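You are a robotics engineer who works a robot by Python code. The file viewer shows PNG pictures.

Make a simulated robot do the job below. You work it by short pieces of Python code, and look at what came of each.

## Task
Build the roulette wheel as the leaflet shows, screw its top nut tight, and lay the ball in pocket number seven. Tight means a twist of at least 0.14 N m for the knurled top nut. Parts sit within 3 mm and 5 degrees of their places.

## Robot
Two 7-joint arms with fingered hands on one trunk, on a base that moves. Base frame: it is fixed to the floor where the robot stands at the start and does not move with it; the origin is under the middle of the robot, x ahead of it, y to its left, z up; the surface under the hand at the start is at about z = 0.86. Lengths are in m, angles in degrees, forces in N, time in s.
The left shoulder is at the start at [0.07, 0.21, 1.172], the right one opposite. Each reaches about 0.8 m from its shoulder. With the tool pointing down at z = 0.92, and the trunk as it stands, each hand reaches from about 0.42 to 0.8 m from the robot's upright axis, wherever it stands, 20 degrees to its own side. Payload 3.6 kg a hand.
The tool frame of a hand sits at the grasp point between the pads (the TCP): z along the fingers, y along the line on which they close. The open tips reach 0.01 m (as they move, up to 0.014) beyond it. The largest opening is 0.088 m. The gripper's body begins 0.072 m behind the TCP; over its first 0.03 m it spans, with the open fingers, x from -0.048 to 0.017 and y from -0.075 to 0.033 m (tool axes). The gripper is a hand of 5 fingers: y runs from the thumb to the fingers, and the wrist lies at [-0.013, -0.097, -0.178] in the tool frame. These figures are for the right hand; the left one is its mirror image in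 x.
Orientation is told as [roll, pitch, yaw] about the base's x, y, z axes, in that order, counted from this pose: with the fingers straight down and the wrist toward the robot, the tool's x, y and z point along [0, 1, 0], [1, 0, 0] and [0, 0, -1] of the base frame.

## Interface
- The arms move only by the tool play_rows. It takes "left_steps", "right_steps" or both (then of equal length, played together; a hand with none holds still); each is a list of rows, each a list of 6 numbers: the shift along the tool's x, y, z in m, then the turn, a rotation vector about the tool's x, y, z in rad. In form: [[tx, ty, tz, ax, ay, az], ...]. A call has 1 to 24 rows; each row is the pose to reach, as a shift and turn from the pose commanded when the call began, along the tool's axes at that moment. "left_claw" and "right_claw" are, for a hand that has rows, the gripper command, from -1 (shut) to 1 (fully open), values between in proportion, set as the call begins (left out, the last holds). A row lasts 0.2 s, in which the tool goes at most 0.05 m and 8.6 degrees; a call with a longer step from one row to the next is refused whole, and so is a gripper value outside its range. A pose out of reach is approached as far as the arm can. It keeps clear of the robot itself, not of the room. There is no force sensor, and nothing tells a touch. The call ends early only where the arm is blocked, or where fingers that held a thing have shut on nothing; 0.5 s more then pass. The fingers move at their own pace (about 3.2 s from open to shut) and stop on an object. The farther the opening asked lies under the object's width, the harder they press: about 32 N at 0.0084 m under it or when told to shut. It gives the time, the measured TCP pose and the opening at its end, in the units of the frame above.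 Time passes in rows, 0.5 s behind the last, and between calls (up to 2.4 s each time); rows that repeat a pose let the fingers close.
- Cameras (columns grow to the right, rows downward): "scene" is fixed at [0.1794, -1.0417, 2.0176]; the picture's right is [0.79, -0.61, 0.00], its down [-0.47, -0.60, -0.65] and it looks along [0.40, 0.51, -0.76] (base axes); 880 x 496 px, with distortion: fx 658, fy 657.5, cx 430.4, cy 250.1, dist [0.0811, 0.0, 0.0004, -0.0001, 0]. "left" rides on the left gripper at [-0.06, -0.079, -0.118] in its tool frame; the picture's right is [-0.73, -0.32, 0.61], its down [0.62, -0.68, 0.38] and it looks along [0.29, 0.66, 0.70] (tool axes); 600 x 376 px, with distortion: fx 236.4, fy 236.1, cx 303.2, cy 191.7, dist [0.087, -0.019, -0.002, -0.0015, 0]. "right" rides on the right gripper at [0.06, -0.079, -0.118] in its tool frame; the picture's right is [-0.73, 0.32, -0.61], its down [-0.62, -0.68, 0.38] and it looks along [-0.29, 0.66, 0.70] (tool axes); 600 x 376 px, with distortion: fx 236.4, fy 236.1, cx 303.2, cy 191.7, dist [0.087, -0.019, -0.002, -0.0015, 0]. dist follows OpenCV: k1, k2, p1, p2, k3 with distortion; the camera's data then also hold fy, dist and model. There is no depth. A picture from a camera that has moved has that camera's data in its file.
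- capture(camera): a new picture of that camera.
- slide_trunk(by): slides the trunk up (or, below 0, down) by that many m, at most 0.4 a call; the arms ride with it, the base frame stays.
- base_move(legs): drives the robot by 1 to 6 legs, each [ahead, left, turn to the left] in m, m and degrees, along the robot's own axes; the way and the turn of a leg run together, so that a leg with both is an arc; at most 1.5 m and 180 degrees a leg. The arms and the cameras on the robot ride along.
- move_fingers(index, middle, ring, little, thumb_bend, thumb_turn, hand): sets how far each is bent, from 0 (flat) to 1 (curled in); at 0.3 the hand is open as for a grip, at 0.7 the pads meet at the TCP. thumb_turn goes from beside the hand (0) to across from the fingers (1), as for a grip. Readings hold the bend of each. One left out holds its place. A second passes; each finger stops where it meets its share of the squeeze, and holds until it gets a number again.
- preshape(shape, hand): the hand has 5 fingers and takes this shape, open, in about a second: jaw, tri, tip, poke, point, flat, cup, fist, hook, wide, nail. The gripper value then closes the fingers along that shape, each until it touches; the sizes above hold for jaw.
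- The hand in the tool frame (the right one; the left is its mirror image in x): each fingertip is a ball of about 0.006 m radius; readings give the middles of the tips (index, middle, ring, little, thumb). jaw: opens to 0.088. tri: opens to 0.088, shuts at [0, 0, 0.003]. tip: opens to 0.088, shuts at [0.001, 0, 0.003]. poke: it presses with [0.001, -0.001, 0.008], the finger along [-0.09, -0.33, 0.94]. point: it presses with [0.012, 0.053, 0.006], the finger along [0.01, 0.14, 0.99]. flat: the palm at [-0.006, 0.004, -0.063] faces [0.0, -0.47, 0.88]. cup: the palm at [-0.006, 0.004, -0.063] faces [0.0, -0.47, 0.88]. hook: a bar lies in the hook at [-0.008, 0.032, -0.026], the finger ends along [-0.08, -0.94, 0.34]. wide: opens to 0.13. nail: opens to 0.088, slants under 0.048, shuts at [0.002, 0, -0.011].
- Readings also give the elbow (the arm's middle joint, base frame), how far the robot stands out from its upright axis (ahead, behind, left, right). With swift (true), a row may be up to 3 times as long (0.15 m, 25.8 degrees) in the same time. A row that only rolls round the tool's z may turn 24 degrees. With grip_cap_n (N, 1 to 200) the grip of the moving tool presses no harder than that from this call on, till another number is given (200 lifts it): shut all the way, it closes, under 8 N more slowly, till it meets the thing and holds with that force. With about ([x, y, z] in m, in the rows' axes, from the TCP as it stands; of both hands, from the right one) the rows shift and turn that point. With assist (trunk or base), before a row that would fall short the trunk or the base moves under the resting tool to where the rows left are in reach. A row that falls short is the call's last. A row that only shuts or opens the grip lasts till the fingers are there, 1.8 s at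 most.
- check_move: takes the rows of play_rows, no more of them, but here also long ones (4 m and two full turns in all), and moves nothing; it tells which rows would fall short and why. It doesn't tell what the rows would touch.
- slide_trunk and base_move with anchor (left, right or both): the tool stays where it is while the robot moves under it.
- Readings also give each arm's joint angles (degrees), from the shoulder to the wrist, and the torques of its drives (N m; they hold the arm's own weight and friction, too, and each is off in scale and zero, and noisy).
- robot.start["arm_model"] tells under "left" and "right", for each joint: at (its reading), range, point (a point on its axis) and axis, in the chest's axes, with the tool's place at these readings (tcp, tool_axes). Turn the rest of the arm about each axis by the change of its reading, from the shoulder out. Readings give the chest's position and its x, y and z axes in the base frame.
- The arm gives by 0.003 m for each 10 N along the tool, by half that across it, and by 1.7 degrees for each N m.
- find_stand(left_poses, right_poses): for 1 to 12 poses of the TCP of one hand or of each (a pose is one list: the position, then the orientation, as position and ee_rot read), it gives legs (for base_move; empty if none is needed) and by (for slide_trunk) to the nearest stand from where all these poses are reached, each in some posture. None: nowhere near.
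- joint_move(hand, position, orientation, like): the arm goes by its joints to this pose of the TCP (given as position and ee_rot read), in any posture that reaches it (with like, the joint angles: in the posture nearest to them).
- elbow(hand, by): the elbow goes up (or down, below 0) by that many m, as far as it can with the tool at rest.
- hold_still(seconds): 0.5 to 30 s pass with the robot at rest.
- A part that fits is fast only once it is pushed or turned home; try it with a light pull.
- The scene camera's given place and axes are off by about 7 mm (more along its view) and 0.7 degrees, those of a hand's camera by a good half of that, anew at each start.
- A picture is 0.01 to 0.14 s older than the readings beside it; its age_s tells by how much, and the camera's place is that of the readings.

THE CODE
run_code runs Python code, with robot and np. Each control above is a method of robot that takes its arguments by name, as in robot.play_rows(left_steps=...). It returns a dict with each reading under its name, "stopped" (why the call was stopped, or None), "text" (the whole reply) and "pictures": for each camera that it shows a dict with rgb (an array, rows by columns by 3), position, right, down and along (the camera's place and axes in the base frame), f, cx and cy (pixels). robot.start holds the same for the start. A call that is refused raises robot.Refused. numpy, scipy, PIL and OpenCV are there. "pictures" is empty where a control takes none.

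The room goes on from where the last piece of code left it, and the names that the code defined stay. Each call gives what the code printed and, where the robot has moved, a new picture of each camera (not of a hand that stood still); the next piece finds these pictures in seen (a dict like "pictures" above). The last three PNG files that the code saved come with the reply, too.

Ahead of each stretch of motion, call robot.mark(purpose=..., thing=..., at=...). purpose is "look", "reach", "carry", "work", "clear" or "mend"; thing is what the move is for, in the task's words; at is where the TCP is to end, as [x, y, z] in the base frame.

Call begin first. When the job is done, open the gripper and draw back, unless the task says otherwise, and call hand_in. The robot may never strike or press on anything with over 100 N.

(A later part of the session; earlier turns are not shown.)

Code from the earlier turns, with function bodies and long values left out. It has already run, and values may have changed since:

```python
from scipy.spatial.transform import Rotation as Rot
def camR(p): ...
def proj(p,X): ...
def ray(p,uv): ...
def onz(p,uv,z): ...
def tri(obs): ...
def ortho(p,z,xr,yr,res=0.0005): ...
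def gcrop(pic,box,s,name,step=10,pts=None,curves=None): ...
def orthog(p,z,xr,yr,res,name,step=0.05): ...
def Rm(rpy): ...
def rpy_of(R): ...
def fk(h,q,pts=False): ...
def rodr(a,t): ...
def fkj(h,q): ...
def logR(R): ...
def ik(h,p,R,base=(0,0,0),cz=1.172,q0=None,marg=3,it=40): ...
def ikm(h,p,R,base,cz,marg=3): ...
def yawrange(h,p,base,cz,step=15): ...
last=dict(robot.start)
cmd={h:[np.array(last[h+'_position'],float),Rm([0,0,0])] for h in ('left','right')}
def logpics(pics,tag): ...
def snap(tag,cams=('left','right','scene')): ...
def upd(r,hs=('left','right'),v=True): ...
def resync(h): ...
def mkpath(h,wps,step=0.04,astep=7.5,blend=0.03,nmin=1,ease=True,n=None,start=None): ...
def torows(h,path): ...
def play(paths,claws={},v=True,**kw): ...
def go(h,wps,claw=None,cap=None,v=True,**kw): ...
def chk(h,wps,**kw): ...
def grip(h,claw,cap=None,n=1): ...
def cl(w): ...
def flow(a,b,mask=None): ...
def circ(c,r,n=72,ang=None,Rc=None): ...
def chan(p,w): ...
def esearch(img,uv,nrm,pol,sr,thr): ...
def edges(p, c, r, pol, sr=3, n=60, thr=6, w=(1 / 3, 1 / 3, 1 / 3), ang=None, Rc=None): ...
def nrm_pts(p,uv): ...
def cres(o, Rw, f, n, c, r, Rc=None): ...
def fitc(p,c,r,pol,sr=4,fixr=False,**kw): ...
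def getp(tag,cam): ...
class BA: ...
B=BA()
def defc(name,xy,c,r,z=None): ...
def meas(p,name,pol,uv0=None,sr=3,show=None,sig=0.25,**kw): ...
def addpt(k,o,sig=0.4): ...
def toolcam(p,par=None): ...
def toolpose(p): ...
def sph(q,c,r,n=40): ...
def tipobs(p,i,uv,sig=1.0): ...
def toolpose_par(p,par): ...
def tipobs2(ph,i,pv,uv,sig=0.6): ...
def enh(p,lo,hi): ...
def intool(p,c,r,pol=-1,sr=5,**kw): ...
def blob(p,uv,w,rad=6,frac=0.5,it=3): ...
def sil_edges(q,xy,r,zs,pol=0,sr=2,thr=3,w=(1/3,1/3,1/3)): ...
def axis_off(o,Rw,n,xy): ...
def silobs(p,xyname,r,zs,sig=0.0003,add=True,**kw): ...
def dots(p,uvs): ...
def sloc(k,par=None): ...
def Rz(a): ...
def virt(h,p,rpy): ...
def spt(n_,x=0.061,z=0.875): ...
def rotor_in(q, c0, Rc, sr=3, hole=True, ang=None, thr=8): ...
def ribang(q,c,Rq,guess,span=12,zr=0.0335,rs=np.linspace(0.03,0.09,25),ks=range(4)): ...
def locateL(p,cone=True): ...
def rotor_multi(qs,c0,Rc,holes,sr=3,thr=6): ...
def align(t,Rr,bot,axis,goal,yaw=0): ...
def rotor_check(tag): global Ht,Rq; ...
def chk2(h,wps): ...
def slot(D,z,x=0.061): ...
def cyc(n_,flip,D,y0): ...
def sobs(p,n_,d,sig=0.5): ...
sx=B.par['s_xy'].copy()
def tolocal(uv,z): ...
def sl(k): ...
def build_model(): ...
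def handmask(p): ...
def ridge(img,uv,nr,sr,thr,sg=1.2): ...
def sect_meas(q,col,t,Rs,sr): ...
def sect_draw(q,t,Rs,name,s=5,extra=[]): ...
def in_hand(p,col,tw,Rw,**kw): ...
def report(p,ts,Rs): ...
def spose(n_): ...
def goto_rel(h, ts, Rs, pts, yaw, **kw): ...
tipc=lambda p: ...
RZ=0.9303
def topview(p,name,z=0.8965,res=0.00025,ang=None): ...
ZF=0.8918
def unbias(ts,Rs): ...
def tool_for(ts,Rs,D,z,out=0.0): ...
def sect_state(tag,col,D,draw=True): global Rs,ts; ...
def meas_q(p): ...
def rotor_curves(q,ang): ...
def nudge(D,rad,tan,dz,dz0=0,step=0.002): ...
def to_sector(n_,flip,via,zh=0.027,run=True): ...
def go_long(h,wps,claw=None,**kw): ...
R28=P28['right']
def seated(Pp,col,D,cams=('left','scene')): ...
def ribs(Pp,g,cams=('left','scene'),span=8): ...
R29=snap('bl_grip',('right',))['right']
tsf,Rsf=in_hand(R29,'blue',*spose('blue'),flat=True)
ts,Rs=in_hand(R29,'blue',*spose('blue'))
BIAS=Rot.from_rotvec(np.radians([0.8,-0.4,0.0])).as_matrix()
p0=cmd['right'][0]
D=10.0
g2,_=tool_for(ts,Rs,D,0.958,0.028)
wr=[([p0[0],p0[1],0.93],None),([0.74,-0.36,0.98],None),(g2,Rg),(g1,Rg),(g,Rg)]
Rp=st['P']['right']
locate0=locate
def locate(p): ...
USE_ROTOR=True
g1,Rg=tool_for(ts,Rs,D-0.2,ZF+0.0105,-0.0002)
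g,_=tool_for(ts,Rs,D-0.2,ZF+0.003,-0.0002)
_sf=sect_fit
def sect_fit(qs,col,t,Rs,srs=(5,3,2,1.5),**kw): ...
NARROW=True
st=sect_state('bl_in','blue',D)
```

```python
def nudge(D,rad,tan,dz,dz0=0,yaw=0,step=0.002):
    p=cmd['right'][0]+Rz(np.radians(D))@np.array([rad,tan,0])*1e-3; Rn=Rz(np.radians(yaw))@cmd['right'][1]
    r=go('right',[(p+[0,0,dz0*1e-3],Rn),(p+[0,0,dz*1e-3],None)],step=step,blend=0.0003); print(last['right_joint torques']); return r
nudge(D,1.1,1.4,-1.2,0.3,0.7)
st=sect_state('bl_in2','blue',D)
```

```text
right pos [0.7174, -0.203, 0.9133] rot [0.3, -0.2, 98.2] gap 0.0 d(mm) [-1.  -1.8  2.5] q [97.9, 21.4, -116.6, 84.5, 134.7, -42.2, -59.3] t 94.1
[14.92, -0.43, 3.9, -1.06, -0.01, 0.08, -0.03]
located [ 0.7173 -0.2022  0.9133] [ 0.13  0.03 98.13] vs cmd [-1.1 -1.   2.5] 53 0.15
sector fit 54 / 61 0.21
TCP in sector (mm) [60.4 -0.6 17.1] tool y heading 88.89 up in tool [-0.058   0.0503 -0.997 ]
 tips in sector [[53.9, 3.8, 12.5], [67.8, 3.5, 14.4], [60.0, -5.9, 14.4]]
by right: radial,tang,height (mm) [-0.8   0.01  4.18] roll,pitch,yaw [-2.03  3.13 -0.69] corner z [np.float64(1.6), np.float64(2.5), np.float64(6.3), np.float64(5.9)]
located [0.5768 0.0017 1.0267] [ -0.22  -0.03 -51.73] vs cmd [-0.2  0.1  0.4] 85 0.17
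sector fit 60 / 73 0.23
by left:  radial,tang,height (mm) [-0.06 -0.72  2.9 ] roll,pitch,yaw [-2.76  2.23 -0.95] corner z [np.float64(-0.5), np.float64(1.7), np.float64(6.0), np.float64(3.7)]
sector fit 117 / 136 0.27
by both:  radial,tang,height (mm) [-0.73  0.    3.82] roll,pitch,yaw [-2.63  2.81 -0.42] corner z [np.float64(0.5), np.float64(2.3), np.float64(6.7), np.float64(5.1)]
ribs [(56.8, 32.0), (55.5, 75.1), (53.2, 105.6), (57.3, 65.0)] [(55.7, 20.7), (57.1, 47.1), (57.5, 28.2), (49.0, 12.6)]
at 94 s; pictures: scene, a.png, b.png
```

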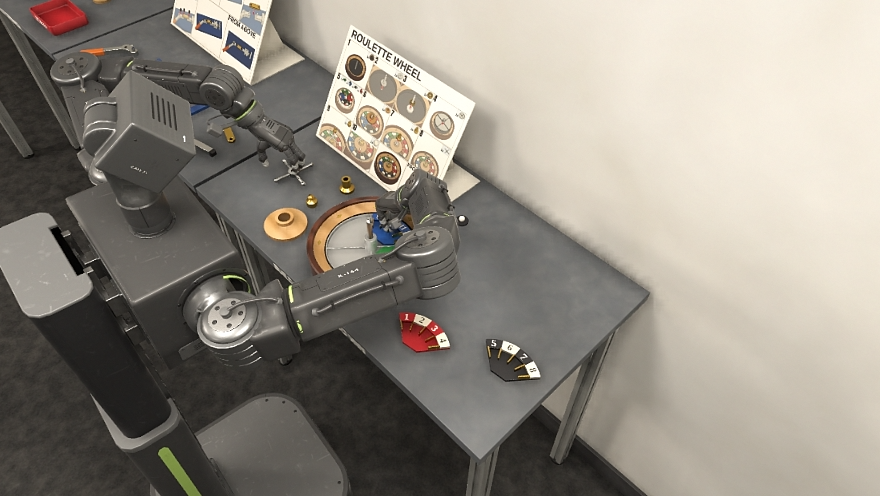

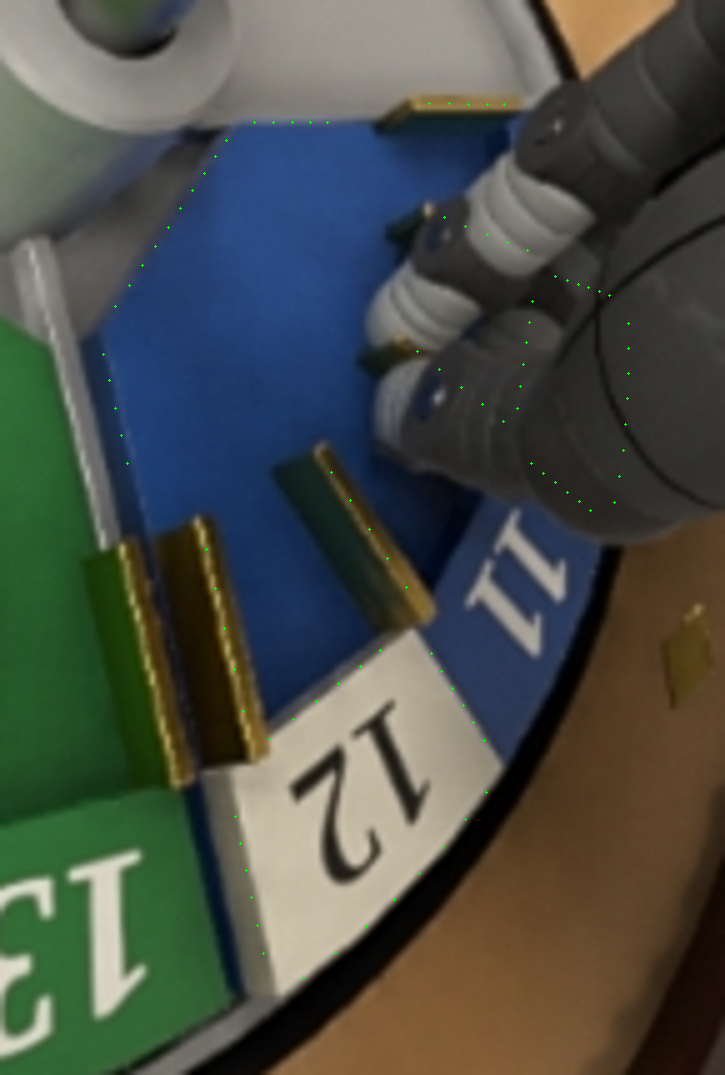

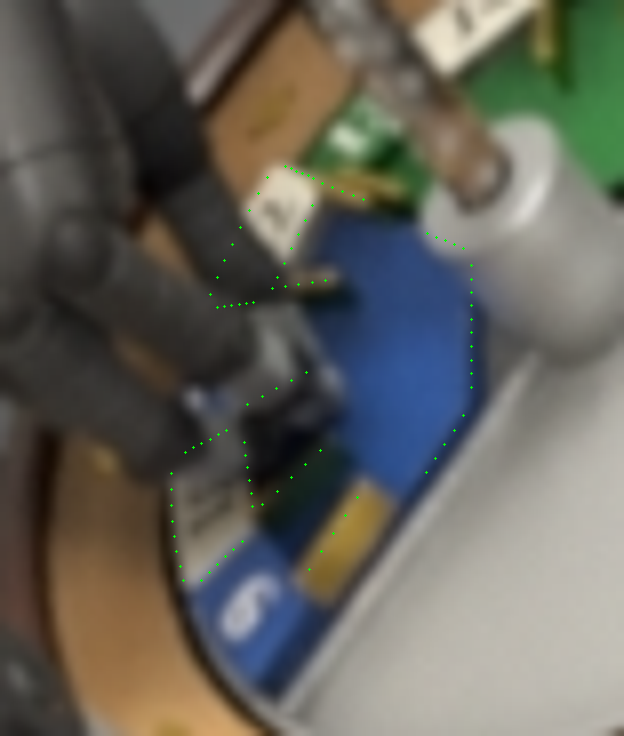

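```python
robot.mark(purpose='mend',thing='blue sector',at=slot(D,0.908).round(3).tolist())
p=cmd['right'][0]+Rz(np.radians(D))@np.array([0.4,0.7,0])*1e-3+[0,0,0.0075]
go('right',[(p,Rz(np.radians(0.6))@cmd['right'][1])],step=0.004)
D=10.9
NARROW=False; st=sect_state('bl_up','blue',D); NARROW=True
def rel_to(st,col,dD,D):
    # held sector against a seated neighbour, both seen by the right camera
    q=B.cam(st['P']['right']); Rg=Rz(np.radians(D+dD)); tw,Rw=_sf([q],col,np.r_[sx,ZF+0.001],Rg,srs=(2.5,1.5,1.2),flat=True)
    c=tw+Rw@[0.065,0,0]; print(col,'apex off',((tw[:2]-sx)*1000).round(2),'z',round((tw[2]-ZF)*1000,2),'heading',(np.degrees(np.arctan2(Rw[1,0],Rw[0,0]))-dD).round(2),'by place',(np.degrees(np.arctan2(c[1]-sx[1],c[0]-sx[0]))-dD).round(2))
rel_to(st,'green',-90,D)
Rp=st['P']['right']; gcrop(Rp,(130,50,340,376),3.4,'c.png',step=0,curves=rotor_curves(B.cam(Rp),D+45));
```

```text
right pos [0.7182, -0.2027, 0.9191] rot [0.3, -0.3, 99.1] gap 0.0 d(mm) [-0.5 -2.2  0.8] q [98.0, 21.5, -115.8, 84.4, 134.7, -43.3, -59.8] t 95.1
located [ 0.7179 -0.2015  0.9175] [ 0.21 -0.19 99.01] vs cmd [-0.8 -1.1 -0.9] 47 0.12
sector fit 56 / 61 0.24
TCP in sector (mm) [60.8 -0.6 17.5] tool y heading 89.56 up in tool [ 0.003   0.0478 -0.9989]
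 tips in sector [[53.9, 3.6, 13.3], [67.9, 3.6, 14.3], [60.2, -6.0, 14.8]]
by right: radial,tang,height (mm) [ 0.56 -0.26  8.21] roll,pitch,yaw [-1.75 -0.32 -1.44] corner z [np.float64(6.2), np.float64(8.4), np.float64(10.3), np.float64(7.4)]
located [0.5771 0.002  1.027 ] [ -0.27  -0.03 -51.7 ] vs cmd [0.1 0.4 0.7] 83 0.19
sector fit 67 / 73 0.28
by left:  radial,tang,height (mm) [ 1.53 -1.63  7.8 ] roll,pitch,yaw [-2.65 -2.54 -1.59] corner z [np.float64(5.0), np.float64(9.2), np.float64(11.0), np.float64(5.0)]
sector fit 118 / 134 0.28
by both:  radial,tang,height (mm) [ 0.6  -0.51  8.57] roll,pitch,yaw [-2.27 -1.11 -1.61] corner z [np.float64(6.0), np.float64(9.2), np.float64(11.3), np.float64(7.0)]
ribs [(57.7, 33.8), (55.9, 83.7), (53.4, 138.7), (57.0, 85.7)] [(55.5, 23.1), (56.7, 43.2), (56.7, 28.3), (50.2, 11.4)]
sector fit 42 / 54 0.19
green apex off [-1.14  2.23] z -0.74 heading 11.06 by place 10.42
at 95 s; pictures: scene, right, a.png, b.png, c.png
```

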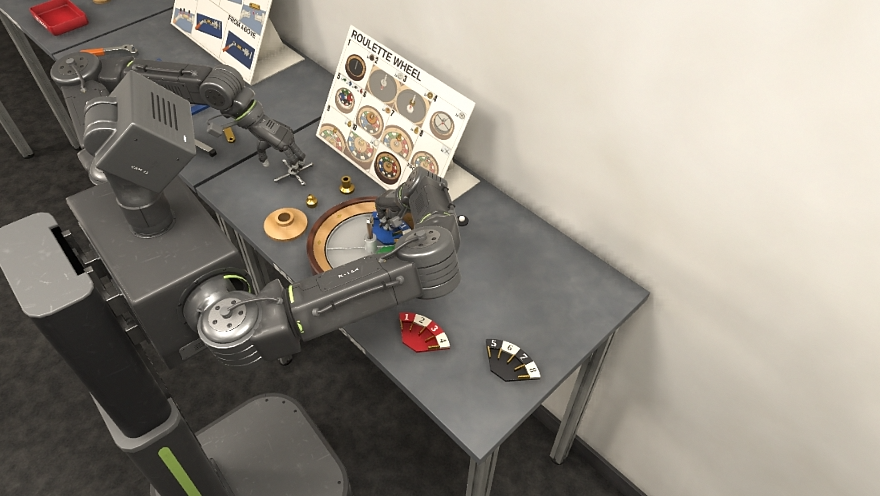

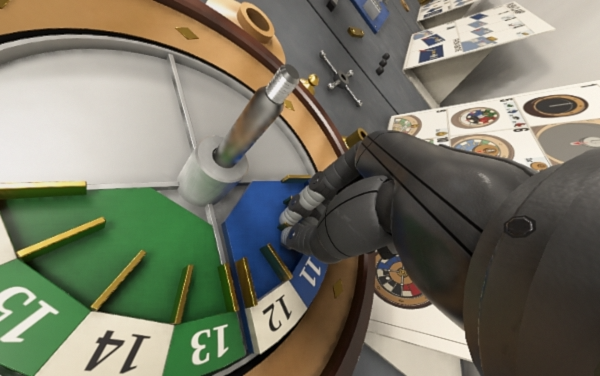

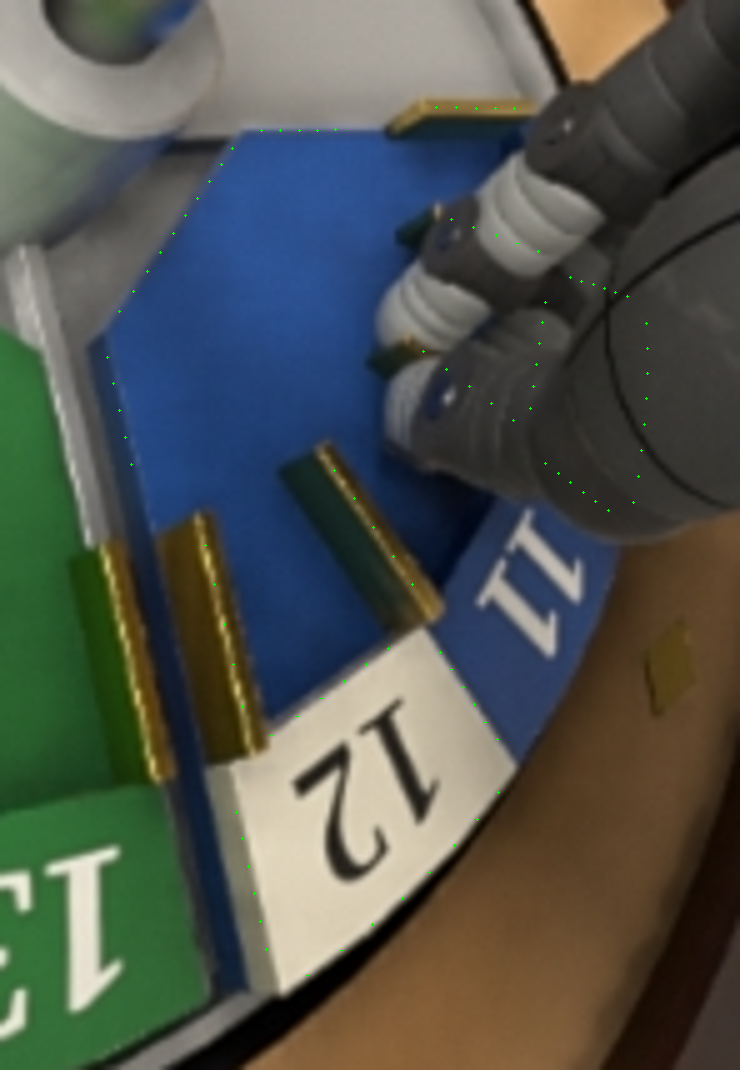

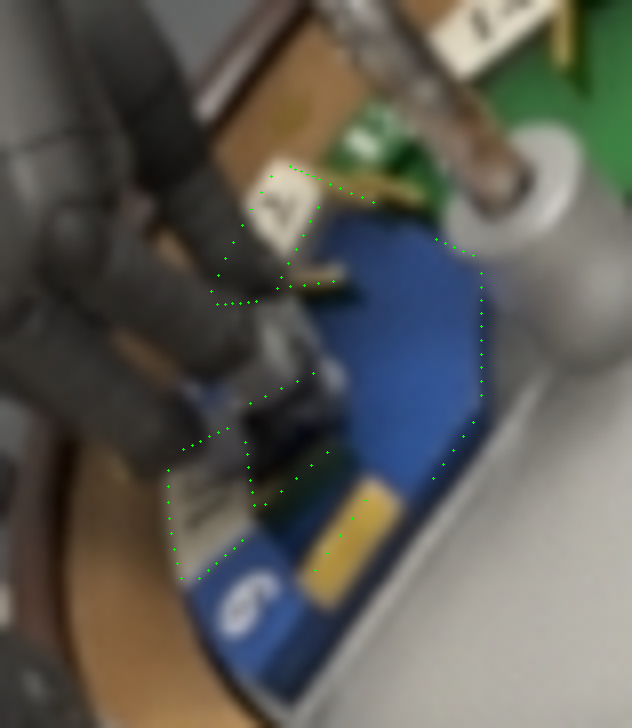

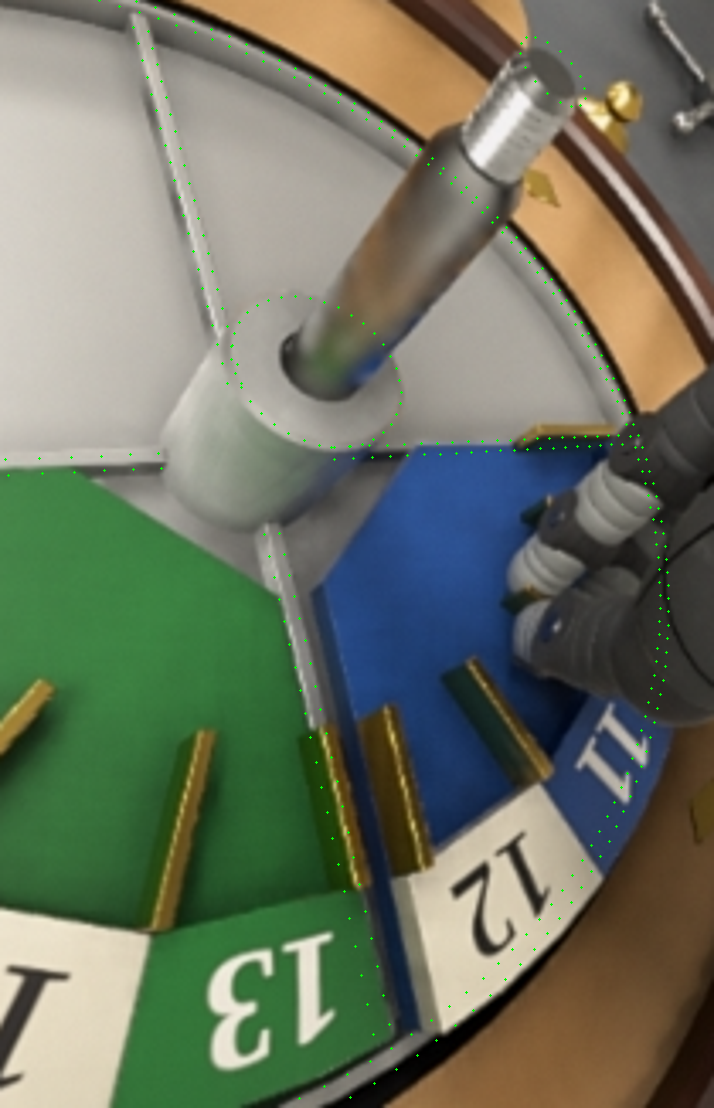

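```python
def adjust(st,D,rad,tan,rot,dz,dz0=0,step=0.003):
    Rg=Rz(np.radians(D)); dR=Rot.from_rotvec(Rg@np.radians(rot)).as_matrix(); piv=st['tw']+st['Rw']@[0.065,0,0]; v=st['t']-piv
    p=cmd['right'][0]+dR@v-v+Rg@np.array([rad,tan,0])*1e-3; Rn=dR@cmd['right'][1]
    w=[(p+[0,0,dz0*1e-3],Rn)]+([(p+[0,0,dz*1e-3],None)] if dz!=dz0 else [])
    r=go('right',w,step=step,astep=2.5,blend=0.0003); print(last['right_joint torques']); return r
adjust(st,D,-0.1,0.4,[1.6,0.4,1.3],-6.3,0.3)
st=sect_state('bl_in3','blue',D)
```

```text
right pos [0.717, -0.2022, 0.9125] rot [0.6, -1.7, 100.6] gap 0.0 d(mm) [-1.7 -1.6  0.5] q [95.5, 21.8, -114.0, 82.8, 135.5, -44.8, -63.0] t 96.5
[18.19, 0.14, 5.23, -1.36, 0.25, 0.44, 0.04]
located [ 0.7177 -0.2007  0.9117] [  0.65  -1.57 100.55] vs cmd [-1.  -0.1 -0.3] 53 0.08
sector fit 59 / 61 0.28
TCP in sector (mm) [60.9 -0.3 17. ] tool y heading 89.61 up in tool [ 0.0207  0.0465 -0.9987]
 tips in sector [[53.9, 3.9, 12.9], [68.7, 3.8, 14.2], [60.3, -5.7, 14.3]]
by right: radial,tang,height (mm) [0.62 0.83 3.03] roll,pitch,yaw [-0.3  -0.92  0.03] corner z [np.float64(2.8), np.float64(3.5), np.float64(3.5), np.float64(2.2)]
located [0.5771 0.0019 1.0268] [ -0.28  -0.03 -51.71] vs cmd [0.1 0.3 0.5] 86 0.18
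sector fit 65 / 74 0.28
by left:  radial,tang,height (mm) [ 1.02 -0.35  2.49] roll,pitch,yaw [-1.01 -0.77  0.27] corner z [np.float64(1.4), np.float64(2.9), np.float64(3.7), np.float64(1.6)]
sector fit 124 / 135 0.29
by both:  radial,tang,height (mm) [0.51 0.6  3.15] roll,pitch,yaw [-1.04 -0.55 -0.01] corner z [np.float64(2.0), np.float64(3.5), np.float64(4.4), np.float64(2.4)]
ribs [(58.0, 42.0), (55.9, 82.7), (53.4, 92.6), (58.0, 76.0)] [(55.4, 21.5), (56.7, 48.2), (56.9, 32.7), (55.0, 14.8)]
at 96 s; pictures: scene, right, a.png, b.png
```

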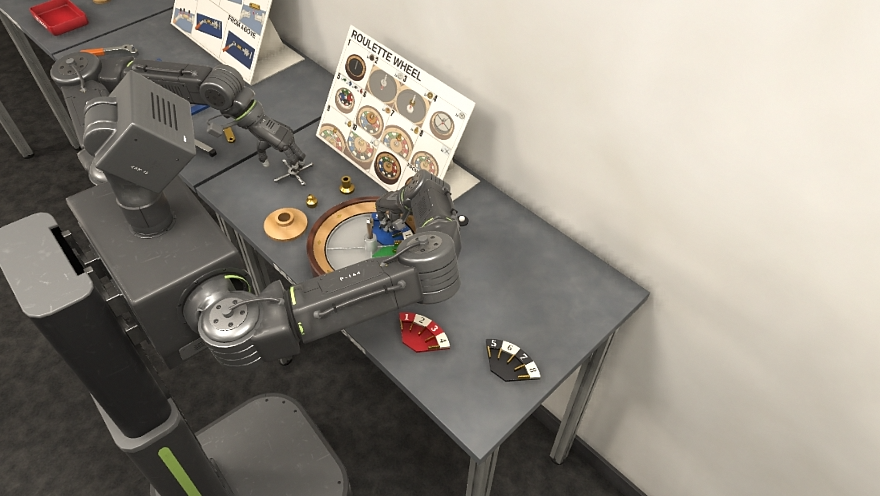

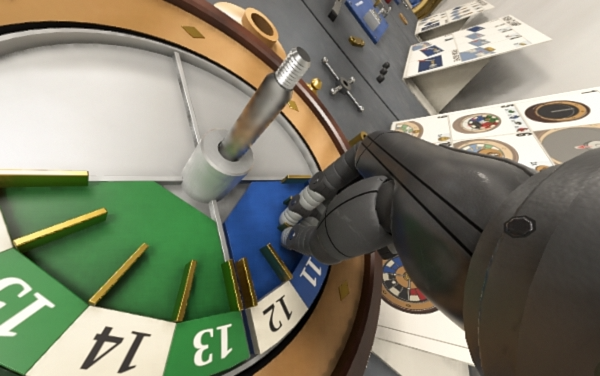

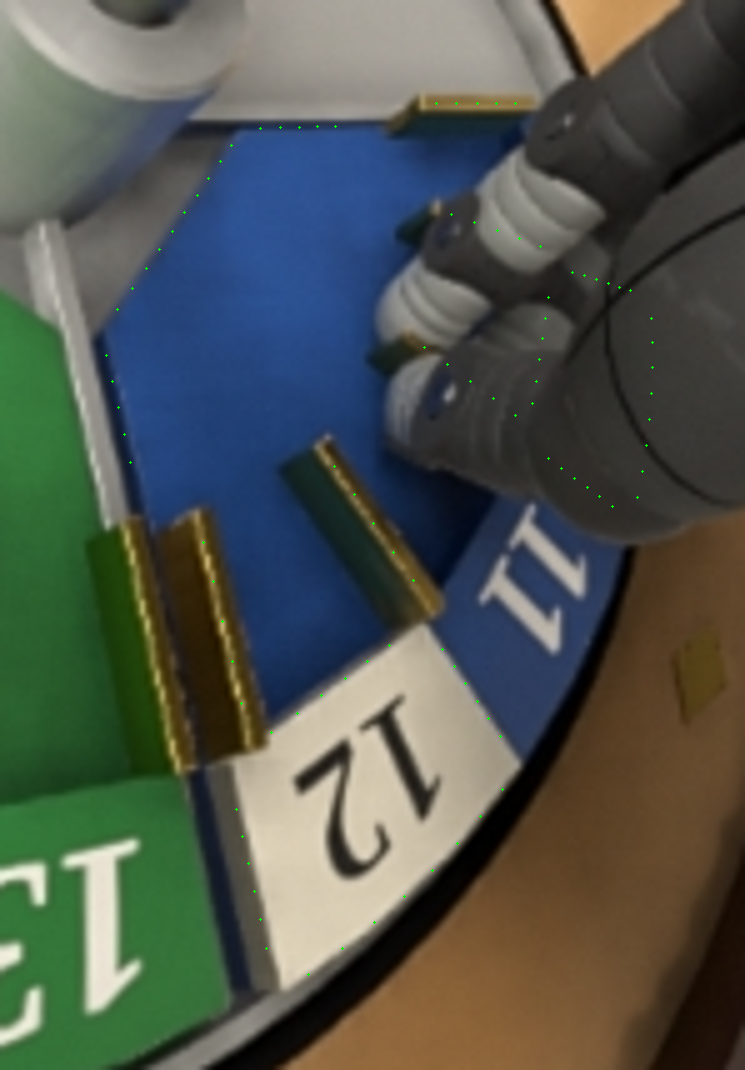

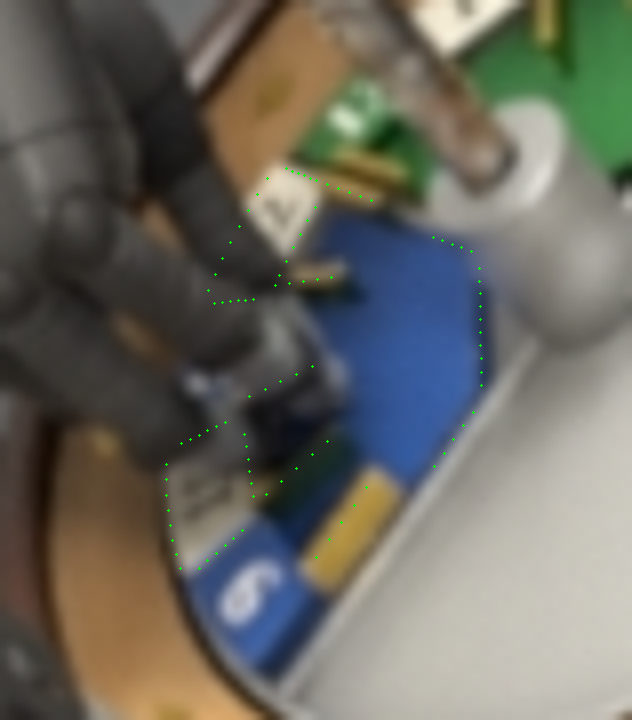

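```python
robot.mark(purpose='carry',thing='blue sector',at=slot(D,0.909).round(3).tolist())
go('right',[(cmd['right'][0]-[0,0,0.0018],None)])
robot.mark(purpose='clear',thing='blue sector',at=(cmd['right'][0]+[0,0,0.06]).round(3).tolist())
grip('right',cl(0.013))
Pp=snap('bl_rel'); t,Rr=locate(Pp['right']); cmd['right']=[t,Rr]
wr,a,yp=to_sector('black',1,[(t+[0,0,0.06],None),([0.77,-0.38,0.97],[0,0,15])],zh=0.028)
wr[-2]=(wr[-2][0]-[0,0,0.02],wr[-2][1])
robot.mark(purpose='reach',thing='black sector',at=a.round(3).tolist())
go_long('right',wr,blend=0.03,astep=8.5,step=0.045)
print(last['chest position'])
P30=snap('bk_low'); R30=P30['right']; ts,Rs=in_hand(R30,'black',*spose('black'),flat=True,srs=(7,4,2,1.5))
sect_draw(toolcam(R30),ts,Rs,'a.png',extra=tipc(R30))
Lp=P30['left']; B.pic(Lp); meas_q(Lp); locate(Lp)
seated(P30,'blue',D);seated(P30,'green',D-90)
sect_draw(B.cam(Lp),np.r_[sx,ZF+0.0012],Rz(np.radians(D)),'b.png',s=8); ribs(P30,56)
```

```text
right pos [0.7183, -0.2024, 0.9103] rot [0.6, -1.7, 100.6] gap 0.0 d(mm) [-0.4 -1.8  0.1] q [95.3, 21.7, -114.0, 82.5, 135.4, -44.8, -63.2] t 96.9
right pos [0.7173, -0.2025, 0.908] rot [0.6, -1.7, 100.6] gap 0.0152 d(mm) [-1.4 -1.9 -2.2] q [95.3, 21.7, -114.0, 82.5, 135.4, -44.8, -63.2] t 98.6
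located [ 0.7183 -0.2012  0.9098] [  0.75  -1.86 100.46] vs cmd [-0.4 -0.6 -0.4] 50 0.08
25 every row is in reach
right pos [0.7701, -0.3809, 0.9685] rot [-0.2, -0.5, 15.3] gap 0.0123 d(mm) [ 1.7 -1.  -0.9] q [111.5, 47.2, -121.8, 110.2, 64.0, -46.6, 61.3] t 101.7
right pos [0.7222, -0.6069, 0.8892] rot [0.2, 0.2, -78.1] gap 0.0123 d(mm) [ 1.1 -1.2  1.2] q [112.7, 50.6, -141.5, 101.9, 66.8, -77.4, 133.8] t 104.9
[0.2177, -0.2201, 1.1724]
sector fit 62 / 62 0.2
TCP in sector (mm) [60.8  0.9 29.3] tool y heading -90.33 up in tool [ 0.0039 -0.0044 -1.    ]
 tips in sector [[68.3, -11.4, 25.2], [53.8, -12.1, 26.4], [60.3, 15.5, 26.5]]
located [0.5773 0.0011 1.0269] [ -0.29  -0.01 -51.75] vs cmd [ 0.3 -0.5  0.6] 98 0.22
sector fit 169 / 183 0.23
blue radial,tang,height (mm) [-0.17  1.8   2.4 ] roll,pitch,yaw [0.02 0.07 1.67]
sector fit 166 / 169 0.21
green radial,tang,height (mm) [-0.51  1.8   2.63] roll,pitch,yaw [0.31 0.47 1.34]
left [(56.9, 21.9), (58.4, 48.8), (58.7, 33.0), (56.1, 22.7)]
scene [(55.1, 21.7), (57.8, 16.9), (60.1, 19.6), (63.5, 6.9)]
at 105 s; pictures: scene, right, a.png, b.png
```

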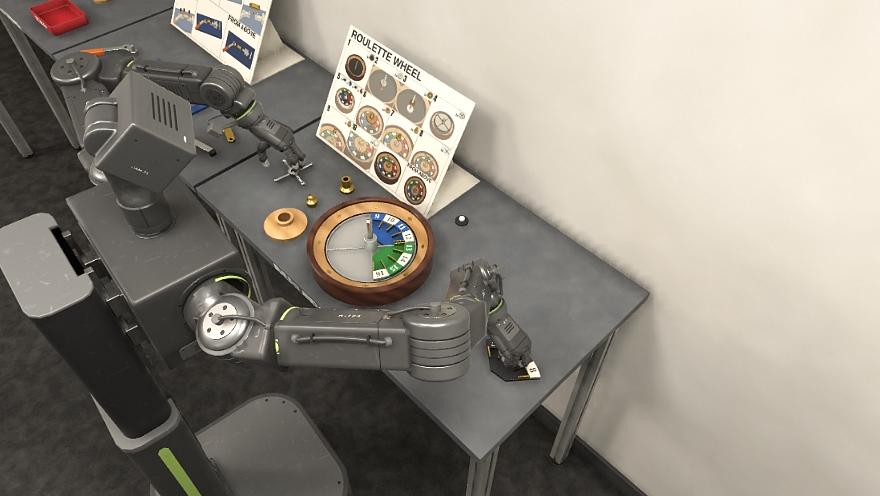

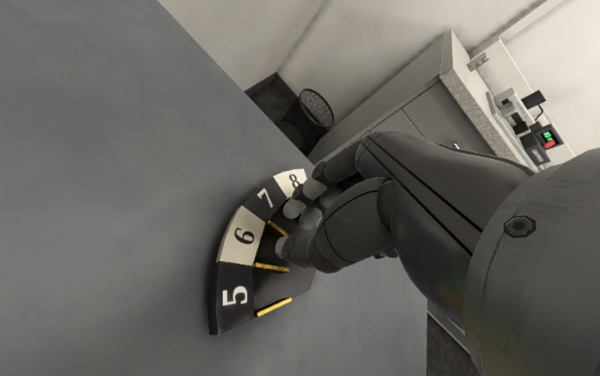

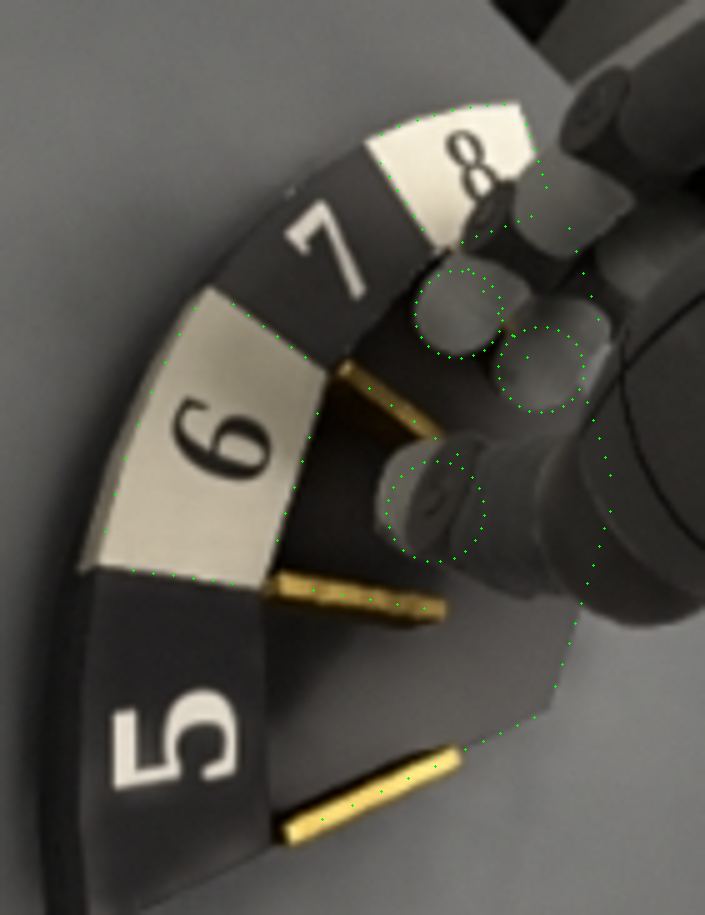

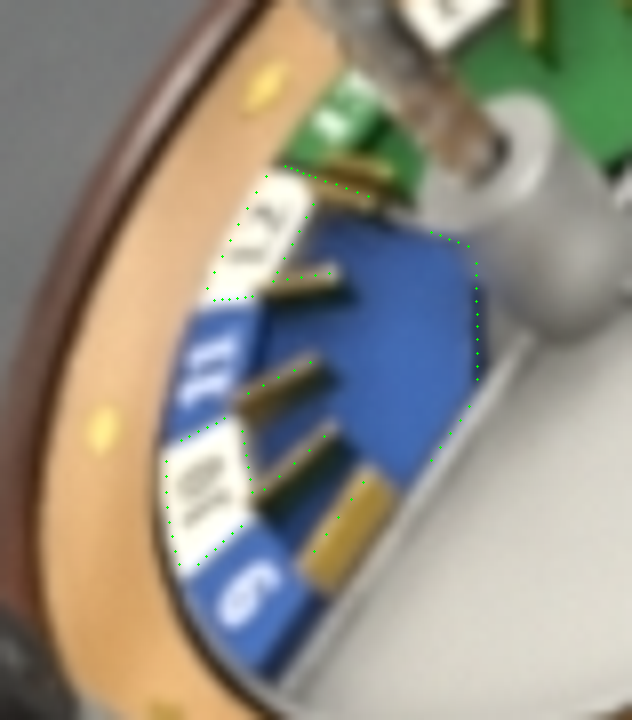

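```python
cmd['right']=list(toolpose(R30))
print(last['right_joint torques'])
goto_rel('right',ts,Rs,[[0.0603,0,0.023],[0.0603,0,0.0159]],-90,step=0.006,blend=0.002)
print(last['right_joint torques'])
grip('right',-1,cap=10); print(last['right_joint torques'])
R31=snap('bk_grip',('right',))['right']; tsf,Rsf=in_hand(R31,'black',*spose('black'),flat=True); ts,Rs=in_hand(R31,'black',*spose('black'))
sect_draw(toolcam(R31),ts,Rs,'a.png',extra=tipc(R31)); print(np.degrees(logR(Rs.T@Rsf)))
a1=in_hand(R30,'black',*spose('black'),flat=True);a2=in_hand(R30,'black',*spose('black')); print(np.degrees(logR(a2[1].T@a1[1])))
```

```text
[14.09, -2.37, 3.89, -1.9, -0.23, -0.2, 0.0]
right pos [0.7218, -0.6067, 0.877] rot [-0.2, -0.4, -77.5] gap 0.0123 d(mm) [-0.4  0.6  0.8] q [110.8, 49.9, -141.5, 101.1, 65.7, -76.7, 134.3] t 106.1
[10.35, -2.23, 2.89, -0.74, 0.2, 0.13, 0.03]
right pos [0.7213, -0.608, 0.8754] rot [-0.2, -0.4, -77.6] gap 0.0 d(mm) [-0.9 -0.7 -0.8] q [110.7, 49.9, -141.5, 101.0, 65.6, -76.7, 134.4] t 107.4
[11.37, -2.0, 3.05, 0.35, 0.29, 0.11, 0.03]
sector fit 55 / 56 0.2
TCP in sector (mm) [62.4  0.9 17.5] tool y heading -90.78 up in tool [-0.002   0.0062 -1.    ]
 tips in sector [[69.7, -3.2, 13.0], [54.6, -4.2, 15.1], [63.2, 7.1, 15.0]]
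sector fit 54 / 55 0.18
TCP in sector (mm) [62.4  0.9 17.4] tool y heading -90.77 up in tool [-0.0015  0.0087 -1.    ]
 tips in sector [[69.7, -3.2, 12.9], [54.6, -4.2, 15.0], [63.1, 7.1, 14.9]]
[-0.143  -0.0305  0.009 ]
sector fit 62 / 62 0.2
TCP in sector (mm) [60.8  0.9 29.3] tool y heading -90.33 up in tool [ 0.0039 -0.0044 -1.    ]
 tips in sector [[68.3, -11.4, 25.2], [53.8, -12.1, 26.4], [60.3, 15.5, 26.5]]
sector fit 62 / 62 0.18
TCP in sector (mm) [60.6  0.9 29.1] tool y heading -90.31 up in tool [ 0.0111 -0.0002 -0.9999]
 tips in sector [[68.1, -11.4, 25.1], [53.7, -12.0, 26.2], [60.1, 15.5, 26.3]]
[-0.2431 -0.4085  0.0147]
at 107 s; pictures: scene, right, a.png
```

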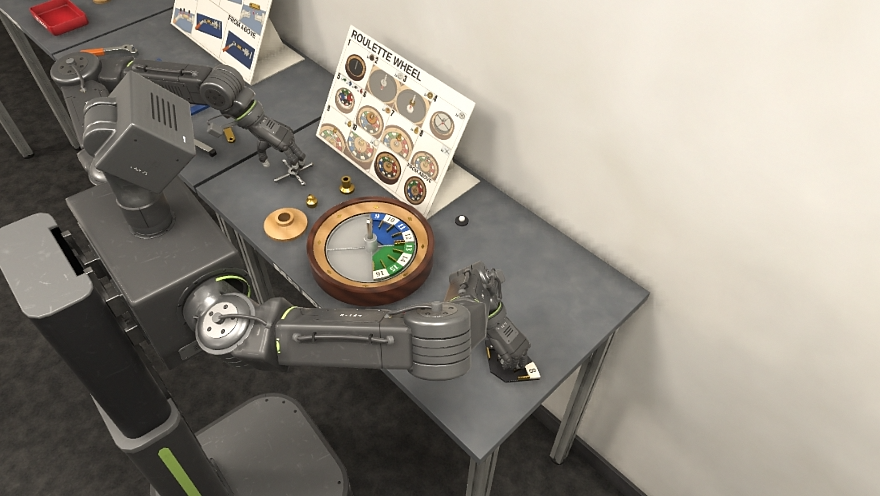

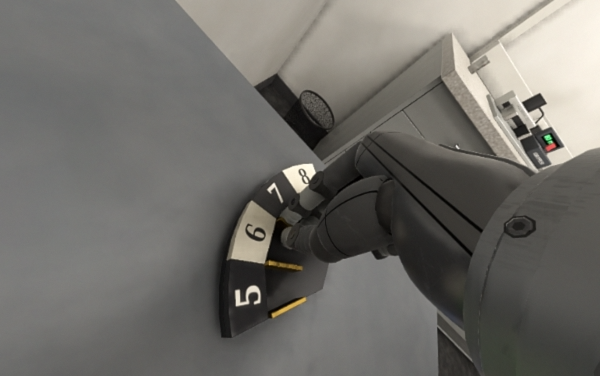

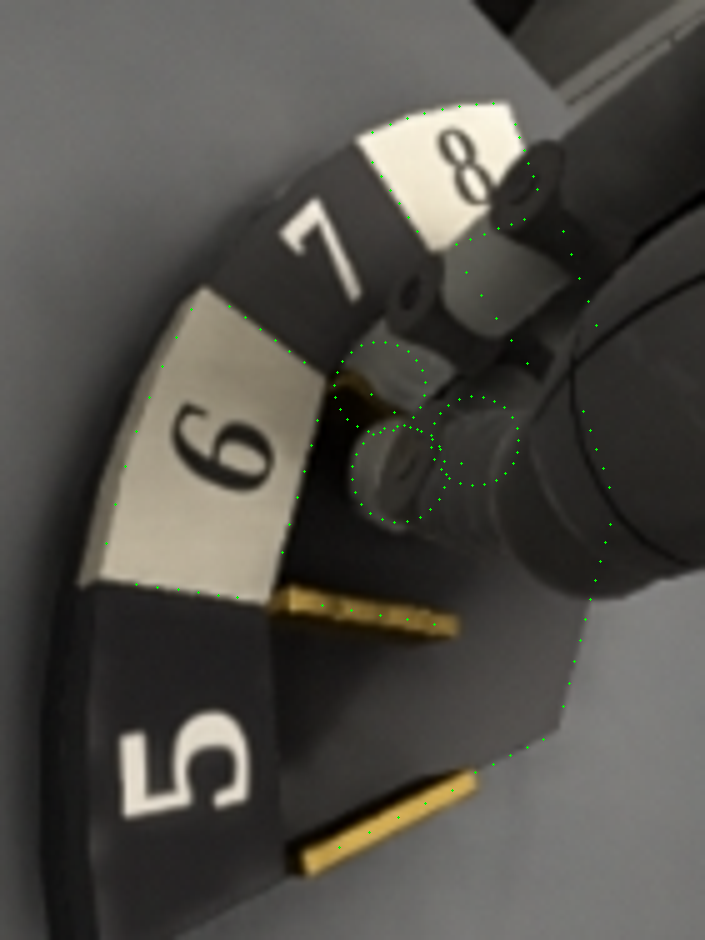

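```python
BIAS=Rot.from_rotvec(np.radians([-0.2,-0.2,0.0])).as_matrix()
cmd['right']=[toolpose(R31)[0]-[0,0,0.001],toolpose(R31)[1]]; p0=cmd['right'][0]; D=102.5
g,Rg=tool_for(ts,Rs,D,0.912); g2,_=tool_for(ts,Rs,D,1.012,0.012); g1,_=tool_for(ts,Rs,D,0.96,0.006)
wr=[([p0[0],p0[1],0.93],None),([0.71,-0.36,1.035],[0,0,0]),(g2,Rg),(g1,Rg),(g,Rg)]
r=chk('right',wr,blend=0.02,step=0.036,astep=8)
print(len(mkpath('right',wr,blend=0.02,step=0.036,astep=8)))
```

```text
every row is in reach
right fingertips at the last pose, as now bent (base frame): [[0.646, -0.146, 0.925], [0.65, -0.161, 0.927], [0.641, -0.176, 0.978], [0.642, -0.185, 0.983], [0.637, -0.155, 0.927]]
22
at 107 s; pictures: scene
```

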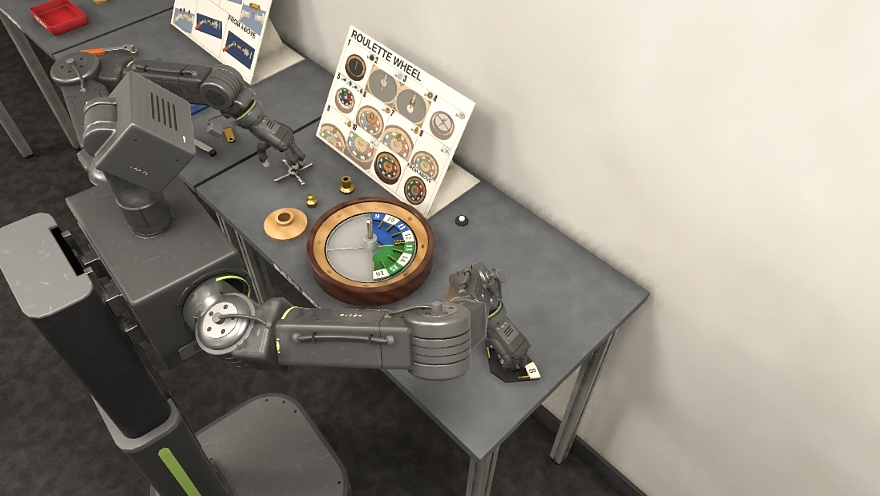

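```python
robot.mark(purpose='carry',thing='black sector',at=slot(D,0.909).round(3).tolist())
g,Rg=tool_for(ts,Rs,D,0.910); wr[-1]=(g,Rg)
go('right',wr,blend=0.02,step=0.032,astep=8)
NARROW=False; st=sect_state('bk_over','black',D); NARROW=True
seated(st['P'],'blue',D-90,cams=('left','scene')); seated(st['P'],'green',D-180,cams=('left','scene'))
Rp=st['P']['right']; gcrop(Rp,(180,120,480,376),3.4,'c.png',step=0,curves=rotor_curves(B.cam(Rp),D+45));
```

```text
right pos [0.6431, -0.1526, 0.9275] rot [-0.4, -0.4, 11.6] gap 0.0 d(mm) [-0.2 -0.4  0.1] q [110.5, 4.4, -120.5, 116.6, 55.7, -65.4, 114.1] t 112.8
located [ 0.6417 -0.1516  0.9262] [-0.61 -0.32 11.61] vs cmd [-1.6  0.6 -1.1] 38 0.15
sector fit 53 / 55 0.3
TCP in sector (mm) [59.8 -1.5 15.7] tool y heading -95.81 up in tool [-0.0209  0.0511 -0.9985]
 tips in sector [[67.7, -5.3, 12.2], [51.4, -6.2, 12.9], [61.0, 4.5, 13.0]]
by right: radial,tang,height (mm) [ 3.6   4.89 18.87] roll,pitch,yaw [ 2.39 -0.94  4.92] corner z [np.float64(21.7), np.float64(19.4), np.float64(16.2), np.float64(18.8)]
located [0.5773 0.002  1.0268] [ -0.32  -0.05 -51.73] vs cmd [0.3 0.4 0.5] 80 0.16
sector fit 77 / 80 0.28
by left:  radial,tang,height (mm) [ 2.36  3.53 19.54] roll,pitch,yaw [ 2.36 -0.91  6.86] corner z [np.float64(22.3), np.float64(20.1), np.float64(16.9), np.float64(19.5)]
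sector fit 92 / 135 0.36
by both:  radial,tang,height (mm) [ 2.9   4.44 18.95] roll,pitch,yaw [2.07 1.14 4.99] corner z [np.float64(21.3), np.float64(18.4), np.float64(16.4), np.float64(20.4)]
ribs [(56.8, 2.4), (63.4, 2.9), (58.0, 52.9), (54.3, 30.9)] [(61.1, 2.4), (54.8, 4.0), (58.4, 12.6), (51.8, 2.1)]
sector fit 58 / 68 0.27
blue radial,tang,height (mm) [ 0.88 -1.42  1.49] roll,pitch,yaw [-1.78 -0.   -1.48]
sector fit 136 / 143 0.21
green radial,tang,height (mm) [-0.26  0.02  2.73] roll,pitch,yaw [ 0.23  0.08 -0.42]
at 113 s; pictures: scene, right, a.png, b.png, c.png
```

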